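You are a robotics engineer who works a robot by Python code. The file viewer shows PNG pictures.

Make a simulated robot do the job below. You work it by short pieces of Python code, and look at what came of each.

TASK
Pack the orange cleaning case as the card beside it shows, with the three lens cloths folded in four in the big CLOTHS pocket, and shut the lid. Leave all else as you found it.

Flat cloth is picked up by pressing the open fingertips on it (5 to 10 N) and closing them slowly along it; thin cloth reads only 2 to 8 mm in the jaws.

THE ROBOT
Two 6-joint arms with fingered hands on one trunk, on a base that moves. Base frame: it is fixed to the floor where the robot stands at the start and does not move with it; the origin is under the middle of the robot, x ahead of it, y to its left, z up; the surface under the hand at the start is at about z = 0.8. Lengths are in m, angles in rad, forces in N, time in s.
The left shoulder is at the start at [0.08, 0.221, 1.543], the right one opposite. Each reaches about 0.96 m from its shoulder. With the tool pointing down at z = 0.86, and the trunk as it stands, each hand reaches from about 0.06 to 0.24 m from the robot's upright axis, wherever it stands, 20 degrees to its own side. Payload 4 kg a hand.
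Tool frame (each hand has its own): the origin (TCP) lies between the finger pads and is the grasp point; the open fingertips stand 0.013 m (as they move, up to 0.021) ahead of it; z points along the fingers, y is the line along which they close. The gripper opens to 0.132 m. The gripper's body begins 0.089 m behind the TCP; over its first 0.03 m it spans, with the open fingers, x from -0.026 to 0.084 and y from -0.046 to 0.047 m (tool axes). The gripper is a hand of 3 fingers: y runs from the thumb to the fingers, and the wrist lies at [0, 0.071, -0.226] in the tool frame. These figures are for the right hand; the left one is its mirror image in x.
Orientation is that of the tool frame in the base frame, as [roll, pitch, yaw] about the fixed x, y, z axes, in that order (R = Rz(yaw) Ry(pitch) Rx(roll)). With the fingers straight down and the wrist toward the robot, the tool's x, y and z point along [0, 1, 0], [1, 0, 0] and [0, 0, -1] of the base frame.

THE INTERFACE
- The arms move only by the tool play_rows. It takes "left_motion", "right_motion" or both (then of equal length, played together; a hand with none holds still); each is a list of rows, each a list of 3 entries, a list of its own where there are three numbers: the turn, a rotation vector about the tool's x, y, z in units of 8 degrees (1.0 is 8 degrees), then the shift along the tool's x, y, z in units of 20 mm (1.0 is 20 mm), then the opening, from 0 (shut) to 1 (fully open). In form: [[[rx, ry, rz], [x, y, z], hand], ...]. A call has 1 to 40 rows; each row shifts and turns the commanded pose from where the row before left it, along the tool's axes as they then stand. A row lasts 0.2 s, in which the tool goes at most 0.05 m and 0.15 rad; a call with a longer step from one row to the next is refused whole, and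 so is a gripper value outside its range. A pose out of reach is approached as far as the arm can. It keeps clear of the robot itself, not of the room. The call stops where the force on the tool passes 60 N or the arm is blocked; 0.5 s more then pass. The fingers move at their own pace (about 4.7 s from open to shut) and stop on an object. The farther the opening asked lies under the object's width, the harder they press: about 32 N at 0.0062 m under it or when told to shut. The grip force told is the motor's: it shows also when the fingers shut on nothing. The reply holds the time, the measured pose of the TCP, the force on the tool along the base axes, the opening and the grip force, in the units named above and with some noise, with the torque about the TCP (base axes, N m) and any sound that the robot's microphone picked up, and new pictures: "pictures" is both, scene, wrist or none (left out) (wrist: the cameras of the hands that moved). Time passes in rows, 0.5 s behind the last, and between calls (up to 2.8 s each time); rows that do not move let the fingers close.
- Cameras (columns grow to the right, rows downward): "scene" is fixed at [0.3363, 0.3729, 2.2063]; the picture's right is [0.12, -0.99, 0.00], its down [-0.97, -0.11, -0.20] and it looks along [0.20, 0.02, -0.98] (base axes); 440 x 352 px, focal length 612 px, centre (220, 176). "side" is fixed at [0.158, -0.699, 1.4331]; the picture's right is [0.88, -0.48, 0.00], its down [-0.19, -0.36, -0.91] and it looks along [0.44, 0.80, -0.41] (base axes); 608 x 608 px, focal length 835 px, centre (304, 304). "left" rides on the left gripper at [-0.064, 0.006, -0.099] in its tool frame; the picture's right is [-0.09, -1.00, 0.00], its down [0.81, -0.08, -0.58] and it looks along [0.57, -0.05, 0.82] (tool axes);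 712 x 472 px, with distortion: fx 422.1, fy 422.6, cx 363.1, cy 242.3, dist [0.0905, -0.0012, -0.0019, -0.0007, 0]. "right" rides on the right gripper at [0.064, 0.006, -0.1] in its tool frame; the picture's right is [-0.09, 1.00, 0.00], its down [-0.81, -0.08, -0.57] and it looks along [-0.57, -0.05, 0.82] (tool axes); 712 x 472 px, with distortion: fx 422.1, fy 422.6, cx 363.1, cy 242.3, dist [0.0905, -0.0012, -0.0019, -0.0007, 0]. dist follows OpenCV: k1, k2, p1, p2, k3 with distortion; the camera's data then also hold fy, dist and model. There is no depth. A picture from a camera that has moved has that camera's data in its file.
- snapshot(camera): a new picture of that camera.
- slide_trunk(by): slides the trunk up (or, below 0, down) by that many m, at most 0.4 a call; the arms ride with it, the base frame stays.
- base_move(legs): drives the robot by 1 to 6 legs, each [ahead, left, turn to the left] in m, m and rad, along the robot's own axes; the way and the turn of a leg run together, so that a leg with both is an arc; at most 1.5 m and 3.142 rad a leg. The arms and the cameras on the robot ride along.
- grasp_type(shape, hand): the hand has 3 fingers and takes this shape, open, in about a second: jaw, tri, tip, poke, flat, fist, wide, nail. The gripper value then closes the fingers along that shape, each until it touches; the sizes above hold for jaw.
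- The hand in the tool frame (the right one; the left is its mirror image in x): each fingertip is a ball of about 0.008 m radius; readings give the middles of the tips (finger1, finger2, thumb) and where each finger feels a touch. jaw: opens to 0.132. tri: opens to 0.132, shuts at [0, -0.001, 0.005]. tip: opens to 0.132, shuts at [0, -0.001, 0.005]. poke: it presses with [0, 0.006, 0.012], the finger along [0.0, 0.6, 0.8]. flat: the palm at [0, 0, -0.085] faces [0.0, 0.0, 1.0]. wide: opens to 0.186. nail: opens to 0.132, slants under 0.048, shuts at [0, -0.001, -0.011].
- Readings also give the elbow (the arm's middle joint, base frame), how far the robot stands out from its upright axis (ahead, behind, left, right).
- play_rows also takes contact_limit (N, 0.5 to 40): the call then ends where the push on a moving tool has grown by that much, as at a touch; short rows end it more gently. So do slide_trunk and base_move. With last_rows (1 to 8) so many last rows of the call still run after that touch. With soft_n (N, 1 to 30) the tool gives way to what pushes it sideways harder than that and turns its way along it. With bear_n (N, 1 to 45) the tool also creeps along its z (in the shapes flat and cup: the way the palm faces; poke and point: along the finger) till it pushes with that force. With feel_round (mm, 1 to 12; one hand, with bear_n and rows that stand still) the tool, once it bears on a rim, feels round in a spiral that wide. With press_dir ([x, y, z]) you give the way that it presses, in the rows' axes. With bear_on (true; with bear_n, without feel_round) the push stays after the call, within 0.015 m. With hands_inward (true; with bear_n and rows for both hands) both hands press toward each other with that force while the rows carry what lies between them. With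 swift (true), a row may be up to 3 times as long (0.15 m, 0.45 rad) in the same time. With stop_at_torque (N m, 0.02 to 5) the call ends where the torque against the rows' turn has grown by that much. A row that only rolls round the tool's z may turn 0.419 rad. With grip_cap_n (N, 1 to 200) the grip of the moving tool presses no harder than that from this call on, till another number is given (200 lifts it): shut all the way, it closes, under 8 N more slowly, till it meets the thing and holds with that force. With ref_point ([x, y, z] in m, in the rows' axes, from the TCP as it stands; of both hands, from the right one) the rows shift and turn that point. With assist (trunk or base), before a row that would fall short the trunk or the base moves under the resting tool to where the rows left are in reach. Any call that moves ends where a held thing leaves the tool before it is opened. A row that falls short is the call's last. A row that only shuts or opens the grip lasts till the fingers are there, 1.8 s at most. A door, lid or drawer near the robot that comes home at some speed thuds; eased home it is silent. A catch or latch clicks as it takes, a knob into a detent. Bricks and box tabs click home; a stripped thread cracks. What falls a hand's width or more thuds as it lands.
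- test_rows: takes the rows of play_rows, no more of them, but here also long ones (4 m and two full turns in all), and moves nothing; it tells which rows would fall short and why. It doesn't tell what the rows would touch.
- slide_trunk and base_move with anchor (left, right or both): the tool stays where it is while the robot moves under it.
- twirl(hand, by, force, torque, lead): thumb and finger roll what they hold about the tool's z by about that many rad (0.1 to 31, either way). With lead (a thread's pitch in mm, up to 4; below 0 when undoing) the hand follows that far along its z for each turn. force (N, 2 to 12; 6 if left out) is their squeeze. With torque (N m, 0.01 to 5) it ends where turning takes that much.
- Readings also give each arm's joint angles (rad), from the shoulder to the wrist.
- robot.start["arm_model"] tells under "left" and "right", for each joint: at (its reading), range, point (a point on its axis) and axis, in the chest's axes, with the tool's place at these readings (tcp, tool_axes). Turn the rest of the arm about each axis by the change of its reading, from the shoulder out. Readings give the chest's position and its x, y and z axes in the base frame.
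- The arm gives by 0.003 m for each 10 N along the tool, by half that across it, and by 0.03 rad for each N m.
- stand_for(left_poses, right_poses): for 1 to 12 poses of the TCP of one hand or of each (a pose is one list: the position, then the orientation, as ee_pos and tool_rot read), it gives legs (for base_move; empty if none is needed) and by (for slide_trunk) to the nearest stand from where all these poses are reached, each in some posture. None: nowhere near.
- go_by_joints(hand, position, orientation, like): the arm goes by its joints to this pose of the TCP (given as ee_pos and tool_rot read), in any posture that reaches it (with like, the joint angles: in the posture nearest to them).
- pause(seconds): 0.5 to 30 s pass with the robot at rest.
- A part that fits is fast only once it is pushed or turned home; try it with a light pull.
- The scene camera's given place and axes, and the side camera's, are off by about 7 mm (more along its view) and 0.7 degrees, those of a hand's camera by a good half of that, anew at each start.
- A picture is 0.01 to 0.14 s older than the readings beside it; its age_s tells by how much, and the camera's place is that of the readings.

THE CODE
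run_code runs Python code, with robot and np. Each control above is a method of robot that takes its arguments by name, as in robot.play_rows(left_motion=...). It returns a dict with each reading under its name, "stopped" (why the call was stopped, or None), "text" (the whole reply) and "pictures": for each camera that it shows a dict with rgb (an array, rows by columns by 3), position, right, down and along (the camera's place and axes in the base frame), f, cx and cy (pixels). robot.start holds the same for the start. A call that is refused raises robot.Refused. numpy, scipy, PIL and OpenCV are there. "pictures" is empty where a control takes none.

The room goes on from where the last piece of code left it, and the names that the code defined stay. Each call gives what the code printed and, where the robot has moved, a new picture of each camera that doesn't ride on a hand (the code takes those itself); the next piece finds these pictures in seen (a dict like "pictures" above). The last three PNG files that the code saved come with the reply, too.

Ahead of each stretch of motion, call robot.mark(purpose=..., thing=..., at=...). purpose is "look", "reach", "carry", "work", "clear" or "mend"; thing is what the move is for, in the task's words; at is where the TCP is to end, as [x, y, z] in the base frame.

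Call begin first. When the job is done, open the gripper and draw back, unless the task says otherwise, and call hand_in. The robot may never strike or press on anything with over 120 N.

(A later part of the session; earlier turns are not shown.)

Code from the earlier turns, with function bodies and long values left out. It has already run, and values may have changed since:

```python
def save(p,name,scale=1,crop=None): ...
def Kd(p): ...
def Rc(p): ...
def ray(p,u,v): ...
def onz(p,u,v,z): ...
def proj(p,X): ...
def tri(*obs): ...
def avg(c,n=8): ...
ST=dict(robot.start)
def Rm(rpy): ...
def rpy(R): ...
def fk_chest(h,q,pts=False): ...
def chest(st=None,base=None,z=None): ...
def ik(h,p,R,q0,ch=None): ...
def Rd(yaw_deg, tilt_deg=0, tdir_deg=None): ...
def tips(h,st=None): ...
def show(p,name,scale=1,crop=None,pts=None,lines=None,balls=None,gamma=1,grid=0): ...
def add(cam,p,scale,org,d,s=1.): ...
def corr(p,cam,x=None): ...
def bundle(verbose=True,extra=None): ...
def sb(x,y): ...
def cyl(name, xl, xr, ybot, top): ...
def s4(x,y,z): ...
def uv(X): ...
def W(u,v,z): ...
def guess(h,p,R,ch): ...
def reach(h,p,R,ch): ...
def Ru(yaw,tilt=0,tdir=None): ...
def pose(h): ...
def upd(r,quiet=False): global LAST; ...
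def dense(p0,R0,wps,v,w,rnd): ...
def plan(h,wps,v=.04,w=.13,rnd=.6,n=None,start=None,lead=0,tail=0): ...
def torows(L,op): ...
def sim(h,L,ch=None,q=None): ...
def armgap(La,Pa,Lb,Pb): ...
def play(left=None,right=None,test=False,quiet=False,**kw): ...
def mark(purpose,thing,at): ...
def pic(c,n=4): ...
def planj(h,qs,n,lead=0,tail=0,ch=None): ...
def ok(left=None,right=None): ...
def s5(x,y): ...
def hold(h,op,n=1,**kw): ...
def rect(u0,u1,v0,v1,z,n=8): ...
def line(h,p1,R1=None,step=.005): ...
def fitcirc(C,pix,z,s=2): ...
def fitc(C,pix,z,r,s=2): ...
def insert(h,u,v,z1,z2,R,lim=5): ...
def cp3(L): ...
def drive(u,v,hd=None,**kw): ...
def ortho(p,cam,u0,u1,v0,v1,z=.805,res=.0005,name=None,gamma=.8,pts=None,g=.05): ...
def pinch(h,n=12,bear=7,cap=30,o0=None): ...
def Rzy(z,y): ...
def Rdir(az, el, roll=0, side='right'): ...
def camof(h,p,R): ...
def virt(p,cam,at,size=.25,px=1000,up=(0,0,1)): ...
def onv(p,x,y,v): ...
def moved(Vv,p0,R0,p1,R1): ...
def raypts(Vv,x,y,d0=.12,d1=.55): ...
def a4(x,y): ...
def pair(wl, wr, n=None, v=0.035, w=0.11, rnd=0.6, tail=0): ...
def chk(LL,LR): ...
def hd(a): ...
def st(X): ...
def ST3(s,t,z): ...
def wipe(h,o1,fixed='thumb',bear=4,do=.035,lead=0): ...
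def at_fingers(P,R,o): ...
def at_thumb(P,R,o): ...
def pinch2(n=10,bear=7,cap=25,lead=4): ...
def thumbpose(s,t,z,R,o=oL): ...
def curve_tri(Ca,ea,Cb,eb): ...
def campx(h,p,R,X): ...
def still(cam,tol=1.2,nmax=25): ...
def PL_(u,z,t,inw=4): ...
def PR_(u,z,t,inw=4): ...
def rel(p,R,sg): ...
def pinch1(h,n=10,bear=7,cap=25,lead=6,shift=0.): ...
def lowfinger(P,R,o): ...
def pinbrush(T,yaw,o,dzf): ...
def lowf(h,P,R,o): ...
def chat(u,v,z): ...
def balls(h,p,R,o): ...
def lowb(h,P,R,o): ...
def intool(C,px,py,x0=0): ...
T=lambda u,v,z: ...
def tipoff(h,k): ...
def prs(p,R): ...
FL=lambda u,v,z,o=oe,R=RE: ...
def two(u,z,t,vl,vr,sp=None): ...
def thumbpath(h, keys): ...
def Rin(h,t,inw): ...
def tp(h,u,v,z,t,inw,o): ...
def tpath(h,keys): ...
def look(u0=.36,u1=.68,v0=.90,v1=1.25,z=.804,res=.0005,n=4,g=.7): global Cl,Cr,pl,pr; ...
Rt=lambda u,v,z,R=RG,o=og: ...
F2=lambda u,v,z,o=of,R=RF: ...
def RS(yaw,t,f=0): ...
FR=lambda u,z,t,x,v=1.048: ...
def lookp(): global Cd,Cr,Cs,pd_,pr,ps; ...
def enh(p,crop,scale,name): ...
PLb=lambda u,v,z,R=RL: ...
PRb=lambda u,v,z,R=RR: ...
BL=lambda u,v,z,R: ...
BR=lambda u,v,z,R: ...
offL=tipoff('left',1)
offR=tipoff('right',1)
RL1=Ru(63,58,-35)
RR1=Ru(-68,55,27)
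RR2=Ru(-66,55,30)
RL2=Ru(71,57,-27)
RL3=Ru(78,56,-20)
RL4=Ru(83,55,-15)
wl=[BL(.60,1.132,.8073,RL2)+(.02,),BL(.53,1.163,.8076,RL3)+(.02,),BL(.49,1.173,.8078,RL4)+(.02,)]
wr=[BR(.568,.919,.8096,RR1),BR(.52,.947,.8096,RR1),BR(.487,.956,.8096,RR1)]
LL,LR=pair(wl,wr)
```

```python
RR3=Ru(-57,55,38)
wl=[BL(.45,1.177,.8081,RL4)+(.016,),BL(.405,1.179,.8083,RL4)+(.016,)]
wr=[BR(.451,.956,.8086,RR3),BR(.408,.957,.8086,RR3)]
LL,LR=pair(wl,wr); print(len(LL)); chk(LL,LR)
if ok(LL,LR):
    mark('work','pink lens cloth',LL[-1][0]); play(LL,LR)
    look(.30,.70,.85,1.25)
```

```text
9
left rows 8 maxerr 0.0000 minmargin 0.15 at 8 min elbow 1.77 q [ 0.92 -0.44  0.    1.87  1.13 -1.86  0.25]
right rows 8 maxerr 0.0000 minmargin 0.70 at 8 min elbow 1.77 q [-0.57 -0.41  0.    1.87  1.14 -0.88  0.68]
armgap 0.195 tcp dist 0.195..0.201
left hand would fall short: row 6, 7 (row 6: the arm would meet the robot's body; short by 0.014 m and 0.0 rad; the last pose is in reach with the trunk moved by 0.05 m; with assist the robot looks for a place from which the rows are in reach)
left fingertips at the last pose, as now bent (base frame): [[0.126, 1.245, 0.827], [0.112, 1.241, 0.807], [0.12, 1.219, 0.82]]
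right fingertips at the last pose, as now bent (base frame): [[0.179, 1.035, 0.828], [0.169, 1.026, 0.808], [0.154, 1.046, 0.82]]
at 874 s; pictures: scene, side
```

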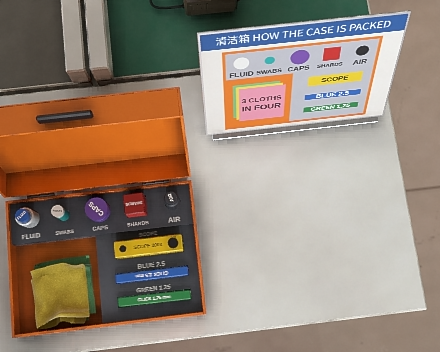

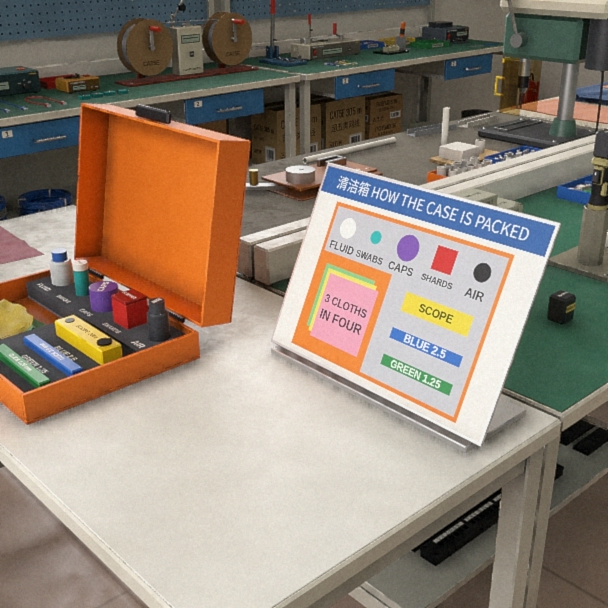

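```python
wl=[BL(.455,1.177,.8081,RL4)+(.014,),BL(.427,1.179,.8083,RL4)+(.014,)]
wr=[BR(.456,.956,.8086,RR3),BR(.430,.957,.8086,RR3)]
LL,LR=pair(wl,wr); print(len(LL)); chk(LL,LR)
if ok(LL,LR):
    mark('work','pink lens cloth',LL[-1][0]); play(LL,LR)
    look(.30,.70,.85,1.25)
```

```text
8
left rows 7 maxerr 0.0000 minmargin 0.21 at 7 min elbow 1.77 q [ 0.84 -0.4   0.    1.85  1.15 -1.79  0.29]
right rows 7 maxerr 0.0000 minmargin 0.73 at 7 min elbow 1.77 q [-0.52 -0.36  0.    1.83  1.14 -0.93  0.67]
armgap 0.195 tcp dist 0.195..0.201
t 876.5 stopped: None
  left xyz [0.1396 1.237  0.8226] uv [0.4306 1.168  0.8226] yaw 79.5 z [ 0.819 -0.017 -0.573] F [0.6, 0.4, 4.1] w 0.0075 g 0.1
  right xyz [0.1833 1.0406 0.8228] uv [0.4262 0.9668 0.8228] yaw -55.0 z [ 0.504  0.639 -0.581] F [-0.5, -0.9, 1.6] w 0.0078 g 0.1
  | left_touch: [-, [0.0162, 0.0108, 0.0142], -]
  | right_touch: [-, [-0.0157, 0.0108, 0.0147], -]
  | left joints allow a turn about the tool's z of: [0.698, 0.0]
  | right joints allow a turn about the tool's z of: [1.047, -4.887]
at 876 s; pictures: scene, side, a.png, b.png, c.png
```

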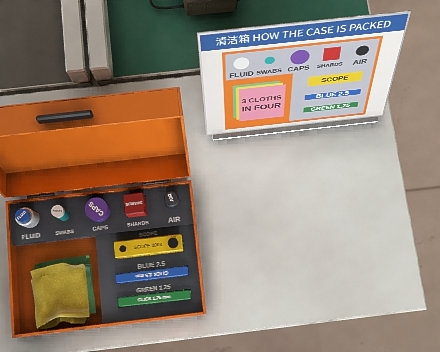

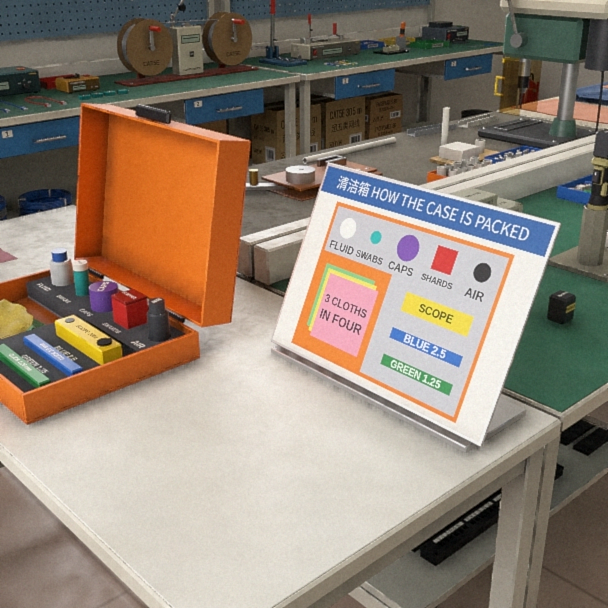

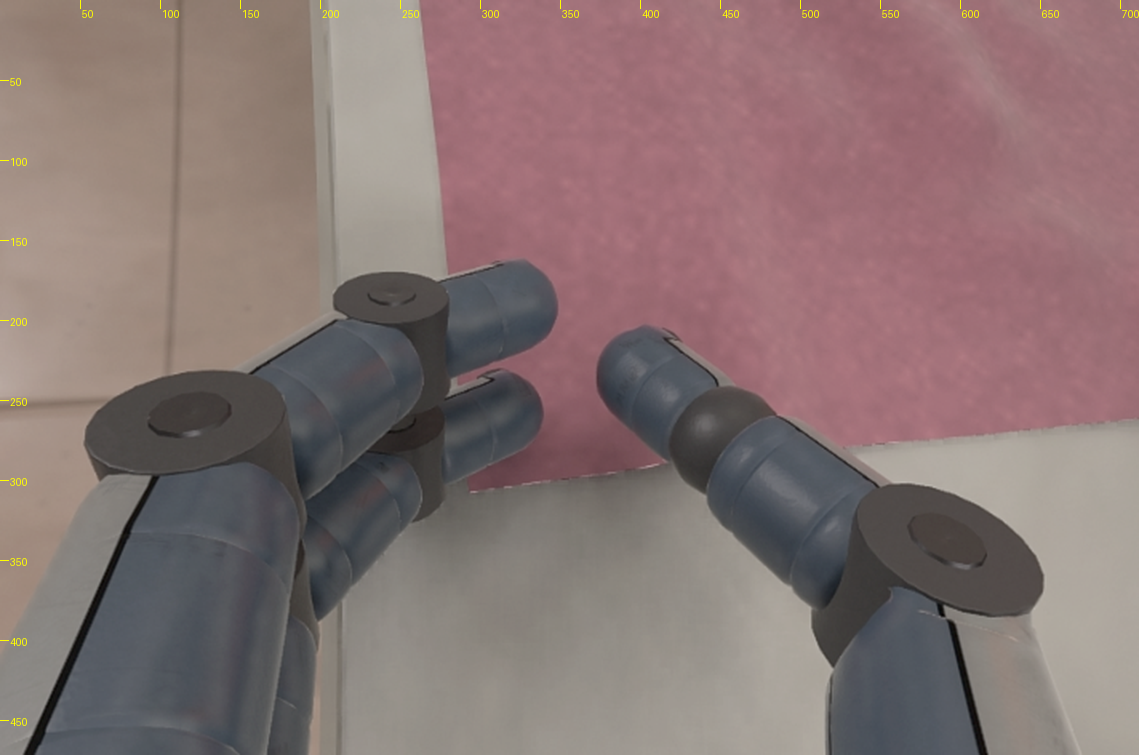

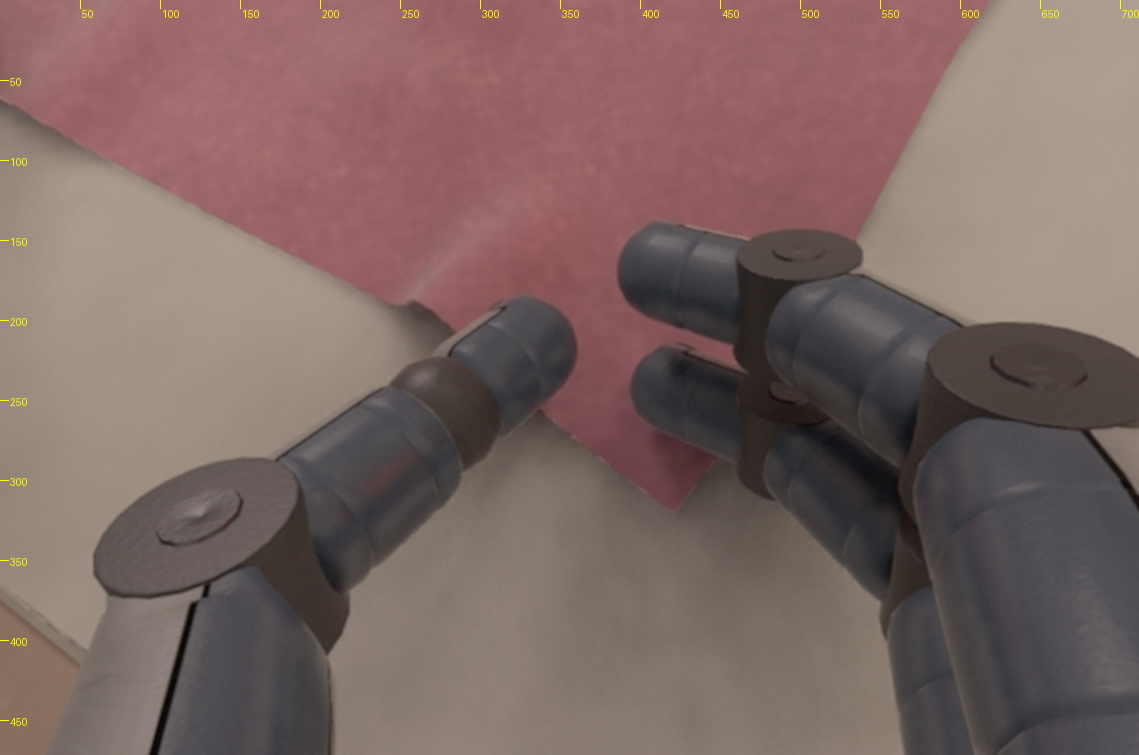

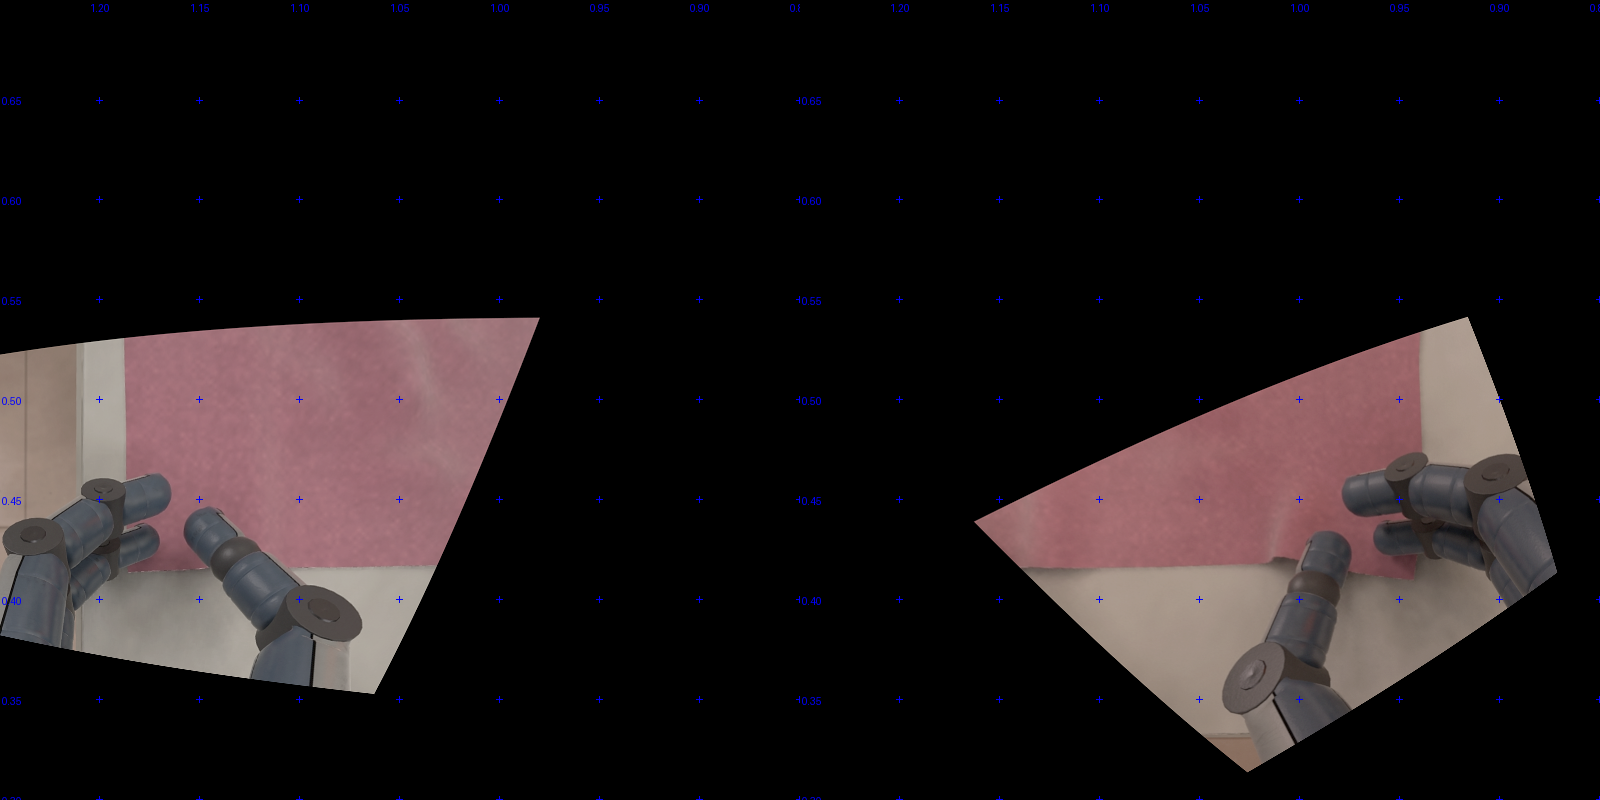

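```python
p=pose('left')[0]
mark('clear','pink lens cloth',p+[0,0,.15]); upd(robot.slide_trunk(by=.15)); print(ST['chest position'])
look(.33,.75,.85,1.25)
```

```text
t 878.8 stopped: None
  left xyz [0.1391 1.2367 0.9708] uv [0.4301 1.1678 0.9708] yaw 79.6 z [ 0.817 -0.017 -0.576] F [-0.6, 0.3, -0.4] w 0.0071 g 0.0
  right xyz [0.1829 1.0406 0.9714] uv [0.4258 0.9669 0.9714] yaw -54.9 z [ 0.503  0.64  -0.581] F [-0.3, -1.5, -0.8] w 0.0071 g 0.1
[-0.1776, 0.8809, 1.5305]
at 879 s; pictures: scene, side, a.png, b.png, c.png
```

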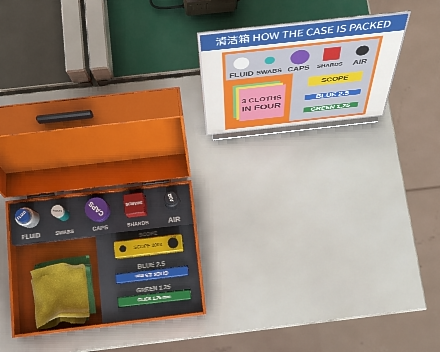

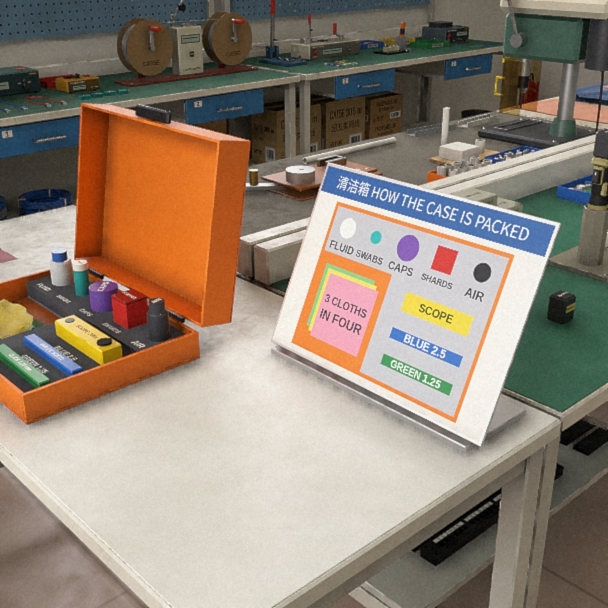

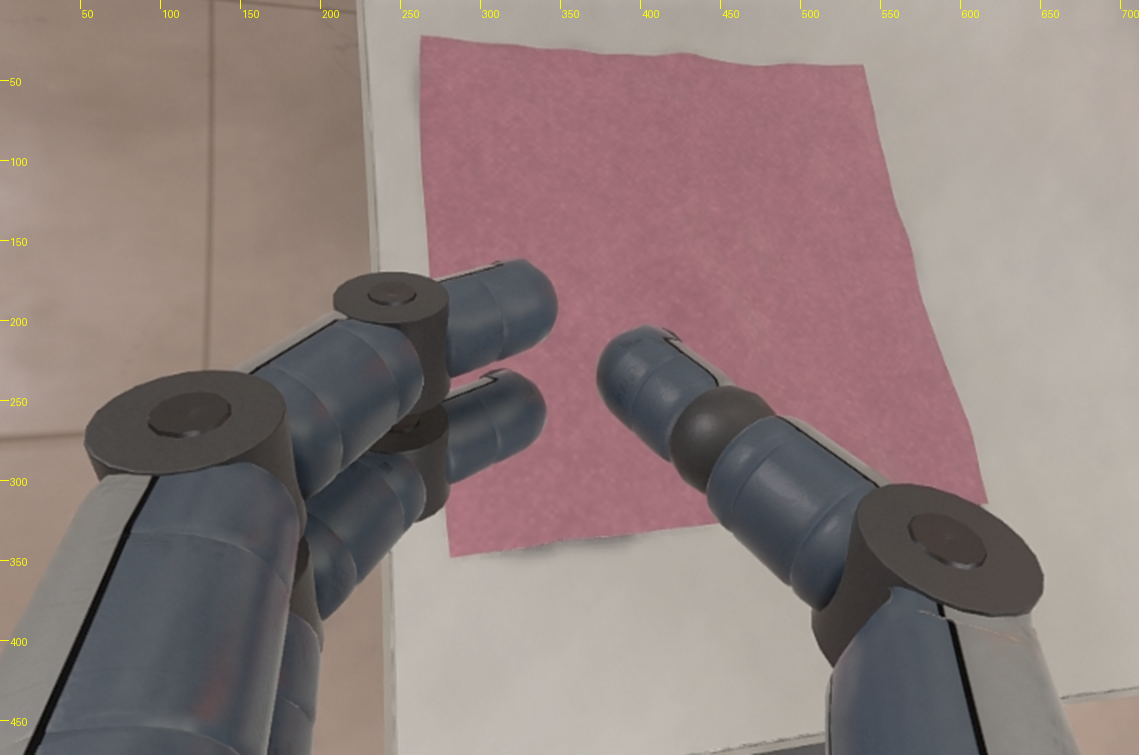

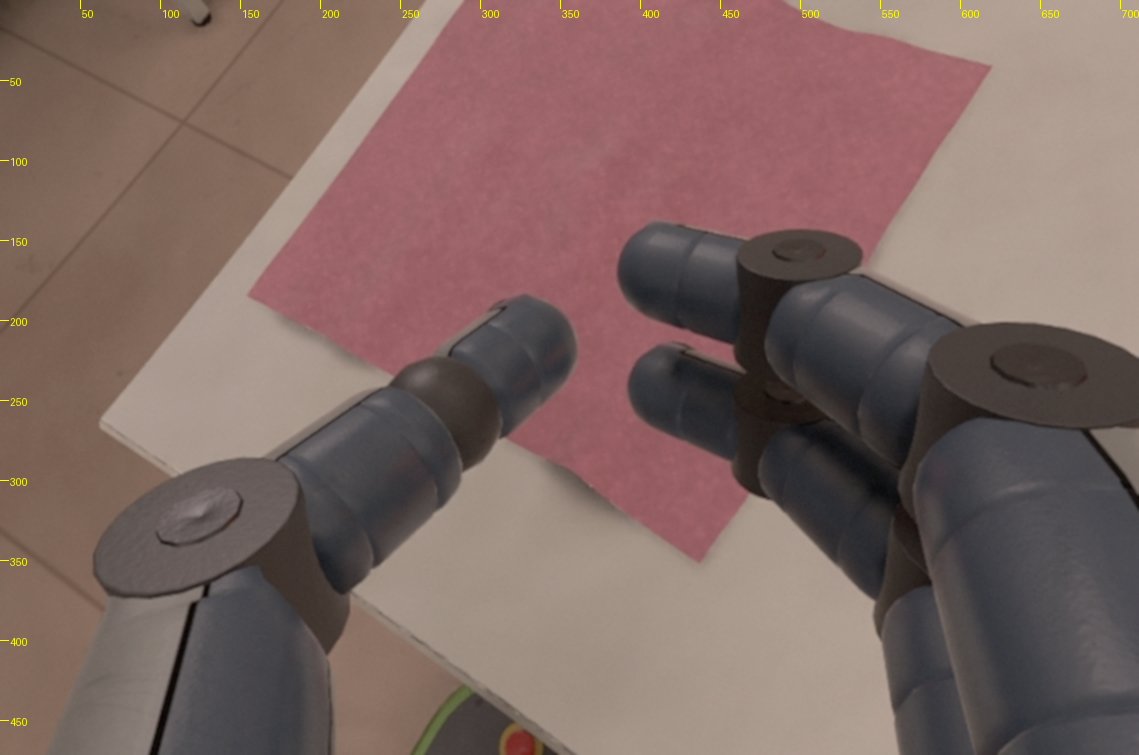

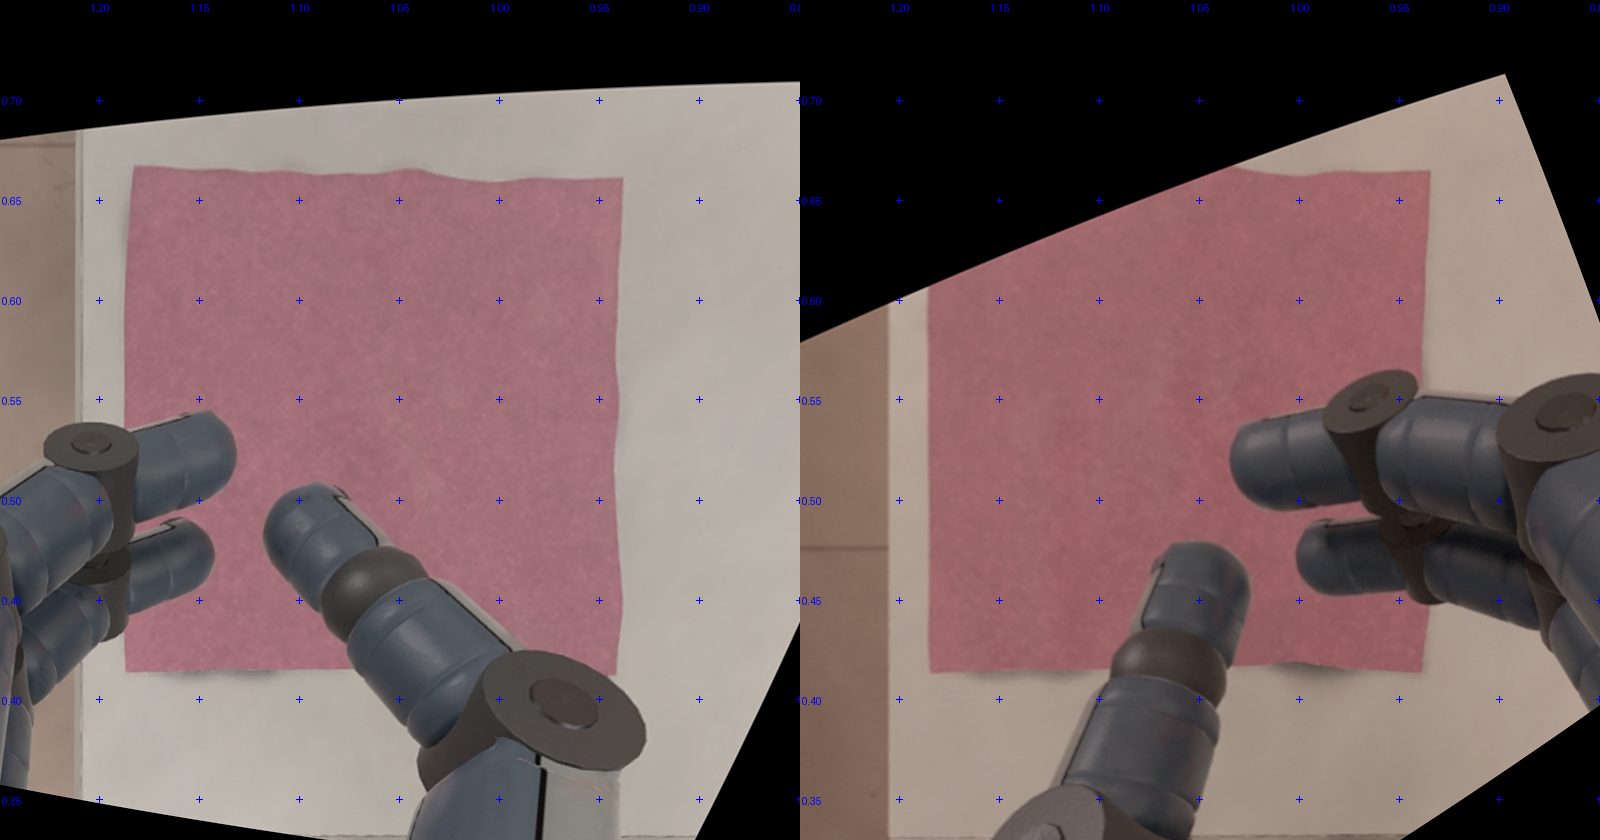

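```python
mark('reach','pink lens cloth',pose('left')[0]+W(-.041,.168,0)); drive(-.005,1.063)
RE=Ru(0,30,0); vl,vr=1.159,.967
def fin(u,v,z,o,R=RE): return (at_fingers(W(u,v,z),R,o),R)
pl0,pr0=pose('left'),pose('right')
wl=[(W(.39,1.25,.93),Ru(45,42,-10)),fin(.428,vl+.005,.865,1.),fin(.437,vl,.83,1.)+(.012,),fin(.437,vl,.8125,1.)+(.008,)]
wr=[(W(.385,1.03,.93),Ru(-28,42,18)),fin(.428,vr,.865,1.),fin(.437,vr,.83,1.),fin(.437,vr,.8125,1.)]
LL,LR=pair(wl,wr,v=.02,w=.08); print(len(LL)); chk(LL,LR)
n=len(LL)-1; op=np.minimum(1,.06+np.arange(1,n+1)*.045)
for i in range(0,n,2): print(i,op[i].round(2),balls('left',*LL[i+1],op[i]),balls('right',*LR[i+1],op[i])[2])
print(ok((LL,op),(LR,op)))
```

```text
t 881.2 stopped: None
  left xyz [0.064  1.3897 0.9713] uv [0.3936 1.3343 0.9713] yaw 79.1 z [ 0.816 -0.025 -0.577] F [-0.6, 0.2, 0.2] w 0.0071 g 0.0
  right xyz [0.1056 1.1927 0.9722] uv [0.3871 1.1331 0.9722] yaw -55.4 z [ 0.508  0.637 -0.58 ] F [-0.8, -1.7, -0.4] w 0.0071 g 0.1
base [-0.0016  1.0707  0.    ] -0.2209002553994905
29
left rows 28 maxerr 0.0000 minmargin 0.22 at 0 min elbow 1.44 q [-0.48 -0.2   0.    1.44  0.08 -1.4   0.46]
right rows 28 maxerr 0.0000 minmargin 0.46 at 21 min elbow 1.44 q [-0.47 -0.2   0.    1.44  0.08 -1.41  0.44]
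armgap 0.192 tcp dist 0.192..0.219
0 0.1 [array([0.393, 1.347, 0.957]), array([0.407, 1.346, 0.976]), array([0.394, 1.317, 0.97 ])] [0.381 1.147 0.97 ]
2 0.2 [array([0.395, 1.339, 0.951]), array([0.409, 1.335, 0.97 ]), array([0.39 , 1.296, 0.961])] [0.376 1.133 0.961]
4 0.28 [array([0.398, 1.328, 0.945]), array([0.412, 1.32 , 0.963]), array([0.385, 1.273, 0.949])] [0.371 1.114 0.948]
6 0.38 [array([0.402, 1.315, 0.941]), array([0.416, 1.304, 0.958]), array([0.38 , 1.252, 0.935])] [0.366 1.093 0.934]
8 0.46 [array([0.407, 1.301, 0.938]), array([0.42 , 1.287, 0.953]), array([0.373, 1.231, 0.921])] [0.36  1.071 0.918]
10 0.55 [array([0.412, 1.285, 0.933]), array([0.424, 1.269, 0.946]), array([0.364, 1.213, 0.904])] [0.353 1.051 0.901]
12 0.64 [array([0.415, 1.269, 0.921]), array([0.425, 1.25 , 0.932]), array([0.351, 1.199, 0.881])] [0.343 1.037 0.879]
14 0.73 [array([0.419, 1.251, 0.909]), array([0.427, 1.229, 0.917]), array([0.338, 1.187, 0.858])] [0.332 1.023 0.857]
16 0.82 [array([0.423, 1.23 , 0.897]), array([0.428, 1.207, 0.902]), array([0.325, 1.178, 0.836])] [0.321 1.007 0.835]
18 0.92 [array([0.426, 1.206, 0.883]), array([0.429, 1.183, 0.886]), array([0.312, 1.17 , 0.814])] [0.31  0.989 0.814]
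20 1.0 [array([0.429, 1.182, 0.868]), array([0.43 , 1.158, 0.869]), array([0.3  , 1.165, 0.794])] [0.3   0.971 0.794]
22 1.0 [array([0.433, 1.173, 0.847]), array([0.433, 1.149, 0.847]), array([0.303, 1.161, 0.773])] [0.303 0.967 0.773]
24 1.0 [array([0.437, 1.171, 0.826]), array([0.437, 1.147, 0.826]), array([0.307, 1.159, 0.753])] [0.307 0.967 0.753]
26 1.0 [array([0.437, 1.171, 0.813]), array([0.437, 1.147, 0.813]), array([0.307, 1.159, 0.74 ])] [0.307 0.967 0.74 ]
left hand would fall short: row 3, 4, 5, 6, 7, 8, 9, 10, 11, 17, 18, 19 (row 3: the arm would meet the robot's body; short by 0.01 m and 0.07 rad; the last pose is in reach with the trunk moved by -0.1 m; with assist the robot looks for a place from which the rows are in reach)
left fingertips at the last pose, as now bent (base frame): [[0.099, 1.206, 0.781], [0.093, 1.23, 0.781], [0.074, 1.213, 0.77]]
right fingertips at the last pose, as now bent (base frame): [[0.139, 1.043, 0.781], [0.144, 1.019, 0.781], [0.12, 1.026, 0.77]]
False
at 881 s; pictures: scene, side
```

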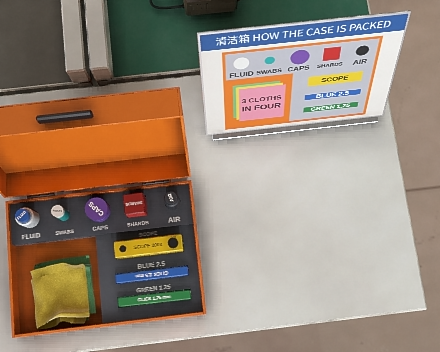

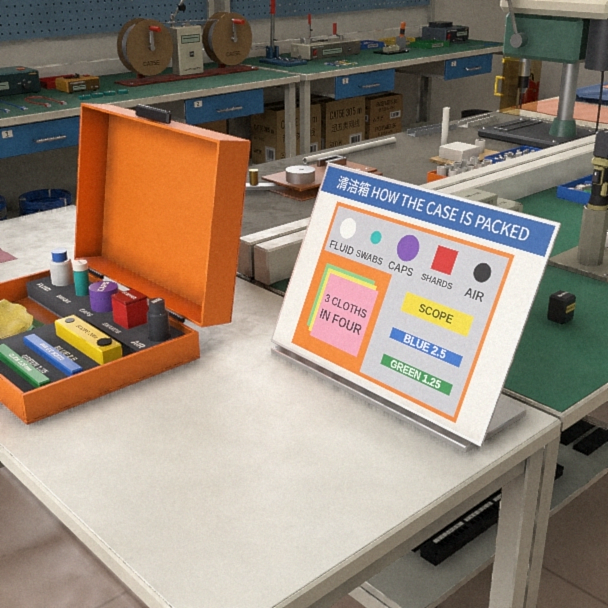

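```python
def trial(wl,wr,v=.02,w=.08,rate=.05):
    LL,LR=pair(wl,wr,v=v,w=w); n=len(LL)-1; op=np.minimum(1,.06+np.arange(1,n+1)*rate)
    print(n,ok((LL,op),(LR,op))); return LL,LR,op
for um,zm,Rm_ in [(.44,.92,Ru(45,42,-10)),(.45,.91,Ru(40,42,0)),(.44,.91,Ru(45,45,-25)),(.46,.92,Ru(35,38,-10))]:
    wl=[(W(um,1.26,zm),Rm_),fin(.44,vl+.005,.86,1.),fin(.437,vl,.83,1.)+(.012,),fin(.437,vl,.8125,1.)+(.008,)]
    wr=[(W(um-.01,1.04,zm),Ru(-28,42,18)),fin(.44,vr,.86,1.),fin(.437,vr,.83,1.),fin(.437,vr,.8125,1.)]
    trial(wl,wr)
```

```text
27 True
28 True
28 True
27 True
at 881 s; pictures: scene, side
```

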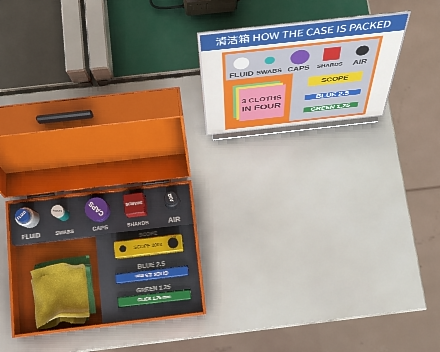

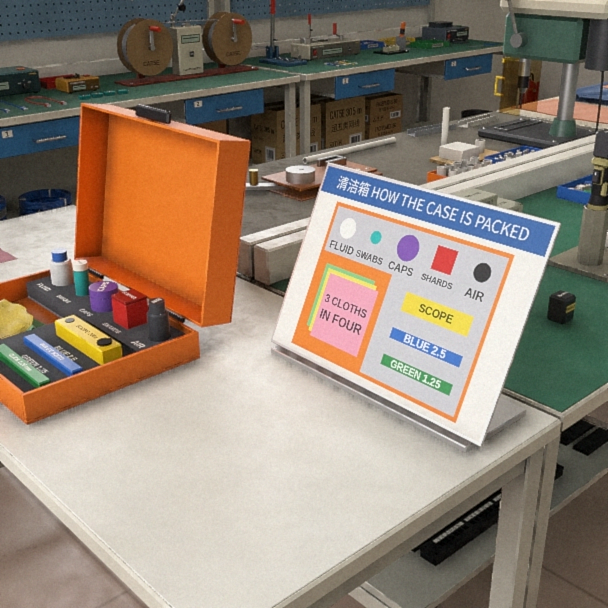

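```python
wl=[(W(.435,1.265,.94),Ru(45,42,-10)),fin(.437,vl+.006,.905,1.),fin(.436,vl,.87,1.)+(.014,),fin(.437,vl,.826,1.)+(.014,)]
wr=[(W(.425,1.05,.94),Ru(-28,42,18)),fin(.437,vr,.905,1.),fin(.436,vr,.87,1.),fin(.437,vr,.826,1.)]
LL,LR,op=trial(wl,wr,v=.016,w=.07,rate=.05); chk(LL,LR); n=len(op)
for i in range(12,n): 
    o=min(1,.06+max(0,i-1)*.0425); print(i,round(o,2),balls('left',*LL[i+1],o)[2],balls('right',*LR[i+1],o)[2])
```

```text
31 True
left rows 31 maxerr 0.0000 minmargin 0.22 at 0 min elbow 1.50 q [-0.48 -0.21  0.    1.5   0.08 -1.44  0.47]
right rows 31 maxerr 0.0000 minmargin 0.34 at 24 min elbow 1.50 q [-0.47 -0.21  0.    1.5   0.08 -1.45  0.44]
armgap 0.192 tcp dist 0.192..0.215
12 0.53 [0.404 1.225 0.911] [0.389 1.063 0.909]
13 0.57 [0.395 1.217 0.904] [0.382 1.055 0.901]
14 0.61 [0.386 1.21  0.896] [0.375 1.048 0.894]
15 0.66 [0.377 1.203 0.888] [0.367 1.04  0.887]
16 0.7 [0.368 1.197 0.881] [0.36  1.032 0.879]
17 0.74 [0.359 1.191 0.873] [0.352 1.023 0.872]
18 0.78 [0.351 1.186 0.866] [0.345 1.014 0.865]
19 0.82 [0.342 1.181 0.858] [0.337 1.005 0.858]
20 0.87 [0.333 1.176 0.851] [0.33  0.996 0.851]
21 0.91 [0.324 1.172 0.844] [0.322 0.987 0.844]
22 0.95 [0.316 1.168 0.838] [0.315 0.977 0.838]
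23 1.0 [0.309 1.165 0.83 ] [0.309 0.969 0.83 ]
24 1 [0.307 1.163 0.818] [0.307 0.967 0.818]
25 1 [0.307 1.16  0.804] [0.307 0.967 0.804]
26 1 [0.307 1.159 0.79 ] [0.307 0.967 0.79 ]
27 1 [0.307 1.159 0.777] [0.307 0.967 0.777]
28 1 [0.307 1.159 0.763] [0.307 0.967 0.763]
29 1 [0.307 1.159 0.754] [0.307 0.967 0.754]
30 1 [0.307 1.159 0.752] [0.307 0.967 0.752]
at 881 s; pictures: scene, side
```

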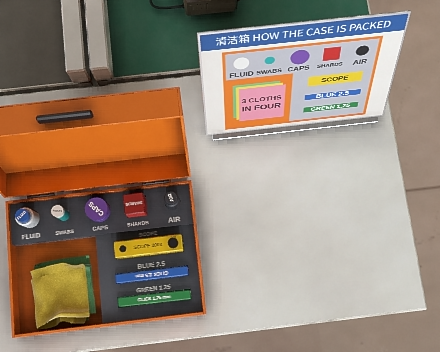

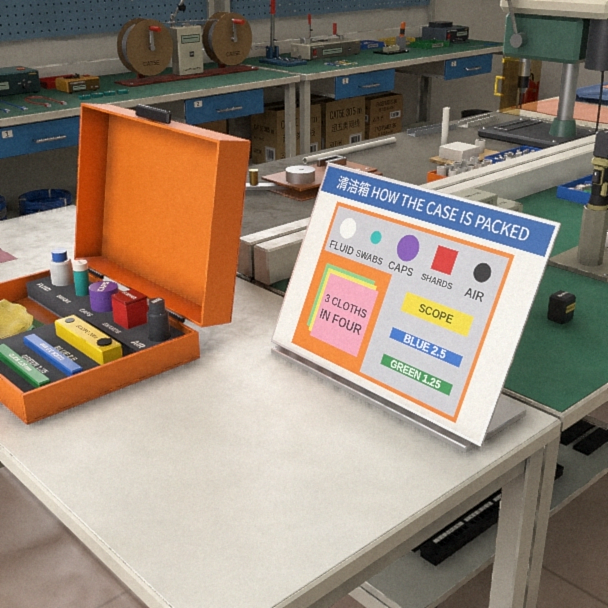

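```python
mark('reach','pink lens cloth',LL[-1][0]); play((LL,op),(LR,op))
for h in ['left','right']: print(h,[uv(np.array(t)).round(4) for t in tips(h)])
look(.30,.60,.88,1.25)
```

```text
t 887.8 stopped: None
  left xyz [0.083  1.2141 0.7936] uv [0.3702 1.1593 0.7936] yaw 0.2 z [ 0.483  0.118 -0.868] F [0.7, 0.6, -0.6] w 0.1312 g 0.0
  right xyz [0.1289 1.028  0.7939] uv [0.3704 0.9676 0.7939] yaw -0.2 z [ 0.489  0.122 -0.864] F [0.5, -0.3, -1.0] w 0.1309 g 0.0
  | left joints allow a turn about the tool's z of: [3.665, -2.094]
  | right joints allow a turn about the tool's z of: [2.094, -3.665]
left [array([0.4364, 1.1476, 0.8264]), array([0.437 , 1.1712, 0.826 ]), array([0.3068, 1.1592, 0.7523])]
right [array([0.4366, 0.98  , 0.8274]), array([0.4372, 0.9551, 0.8267]), array([0.3075, 0.9676, 0.7537])]
at 888 s; pictures: scene, side, a.png, b.png, c.png
```

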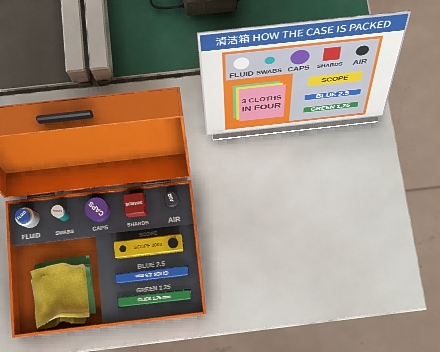

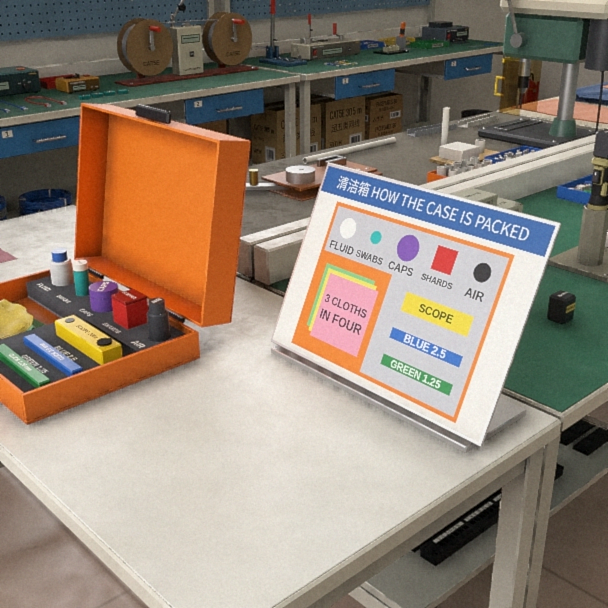

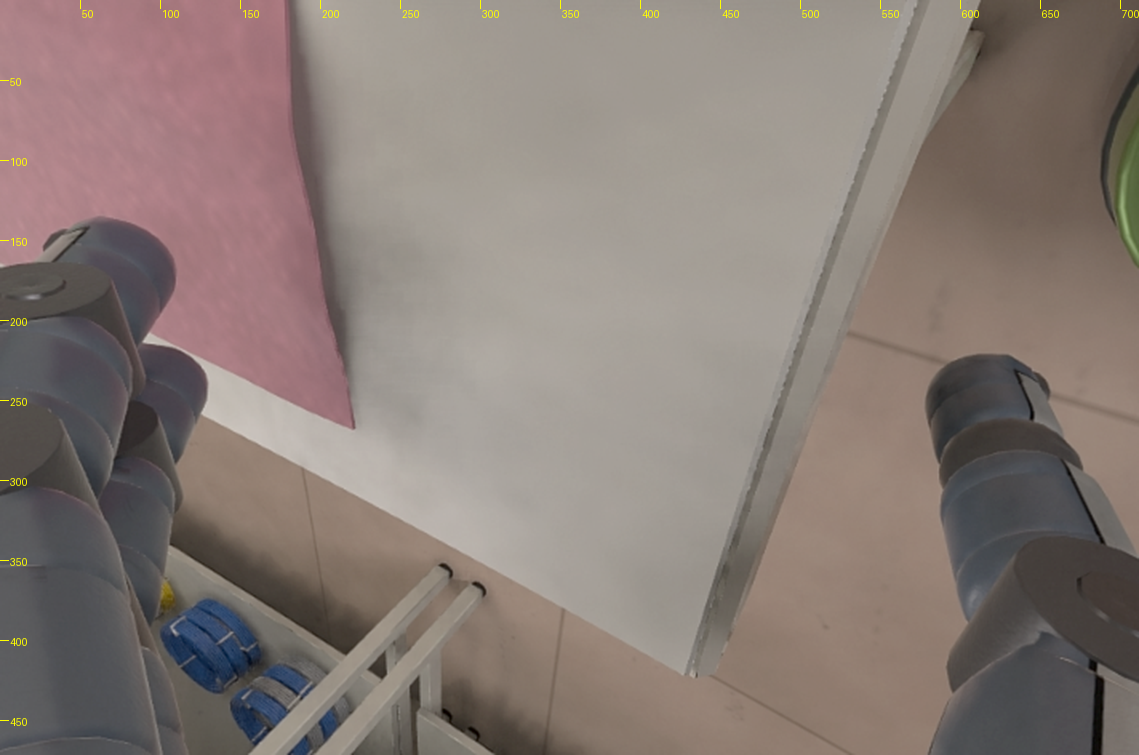

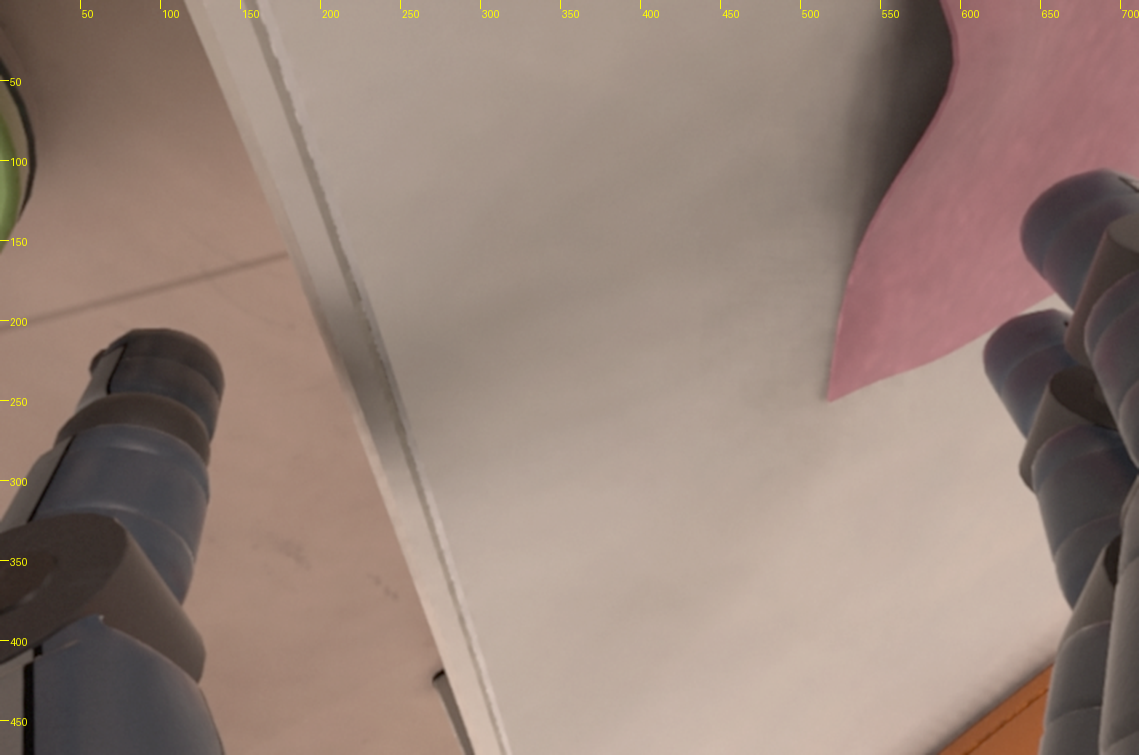

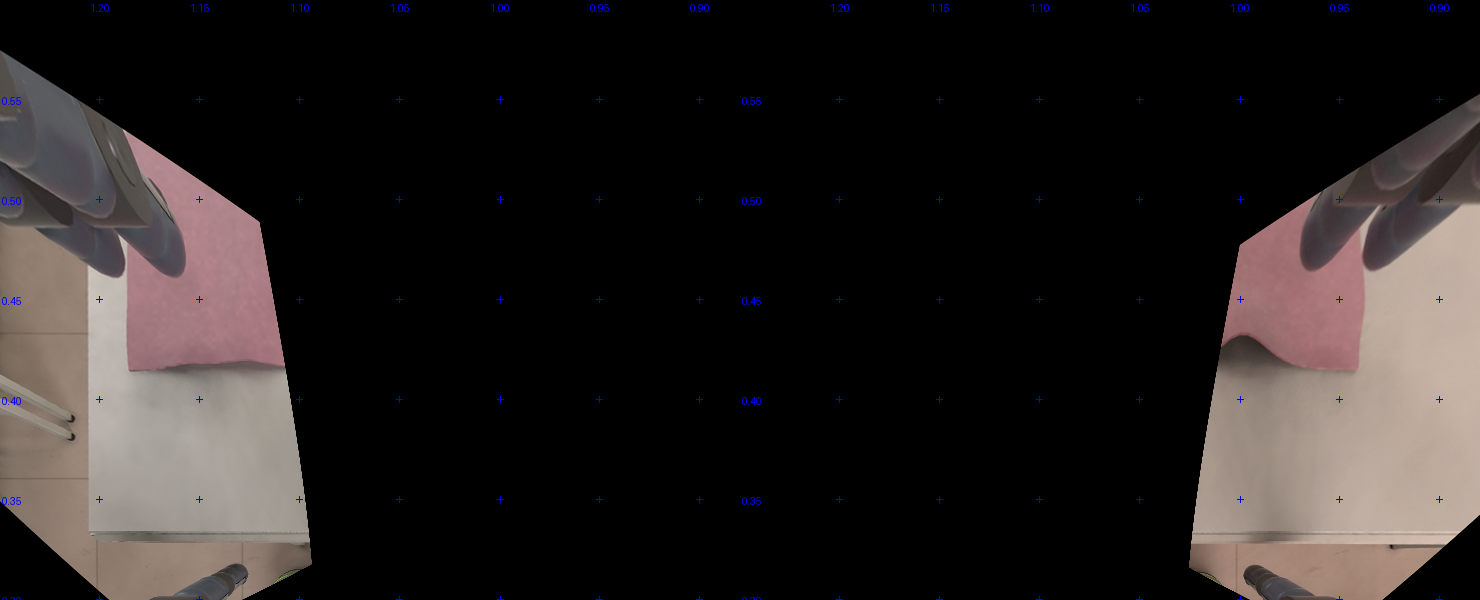

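```python
LL,LR=pair([fin(.4375,vl,.8118,1.)+(.007,)],[fin(.4375,vr,.8118,1.)],rnd=.3)
mark('reach','pink lens cloth',LL[-1][0]); play(LL,LR,quiet=True)
m=21; s=np.r_[[0]*3,np.arange(1,m+1)/m,1]
op=1-.83*s
LL=[pose('left')]+[fin(.4375-.099*x,vl+.002*min(1,3*x),.8118,o) for x,o in zip(s,op)]
LR=[pose('right')]+[fin(.4375-.099*x,vr-.001*min(1,3*x),.8118,o) for x,o in zip(s,op)]
if ok((LL,op),(LR,op)):
    mark('work','pink lens cloth',LL[-1][0]); play((LL,op),(LR,op),bear_n=4,press_dir=[float(x) for x in RE.T@[0,0,-1]],grip_cap_n=25)
    for h in ['left','right']: print(h,[uv(np.array(t)).round(4) for t in tips(h)])
    look(.28,.60,.88,1.25)
```

```text
t 894.9 stopped: None
  left xyz [0.0317 1.2024 0.8029] uv [0.3176 1.1601 0.8029] yaw 0.0 z [ 0.487  0.124 -0.865] F [1.3, 0.5, 3.1] w 0.0238 g 0.0
  right xyz [0.0798 1.0149 0.8039] uv [0.3196 0.9666 0.8039] yaw 0.1 z [ 0.496  0.128 -0.859] F [1.6, -1.0, 7.5] w 0.022 g 0.2
  | left joints allow a turn about the tool's z of: [4.014, -1.92]
  | right joints allow a turn about the tool's z of: [2.094, -3.84]
left [array([0.3377, 1.148 , 0.8089]), array([0.3378, 1.172 , 0.8091]), array([0.303 , 1.1596, 0.7905])]
right [array([0.3371, 0.9788, 0.8098]), array([0.3377, 0.9546, 0.8093]), array([0.3114, 0.9672, 0.7974])]
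at 895 s; pictures: scene, side, a.png, b.png, c.png
```

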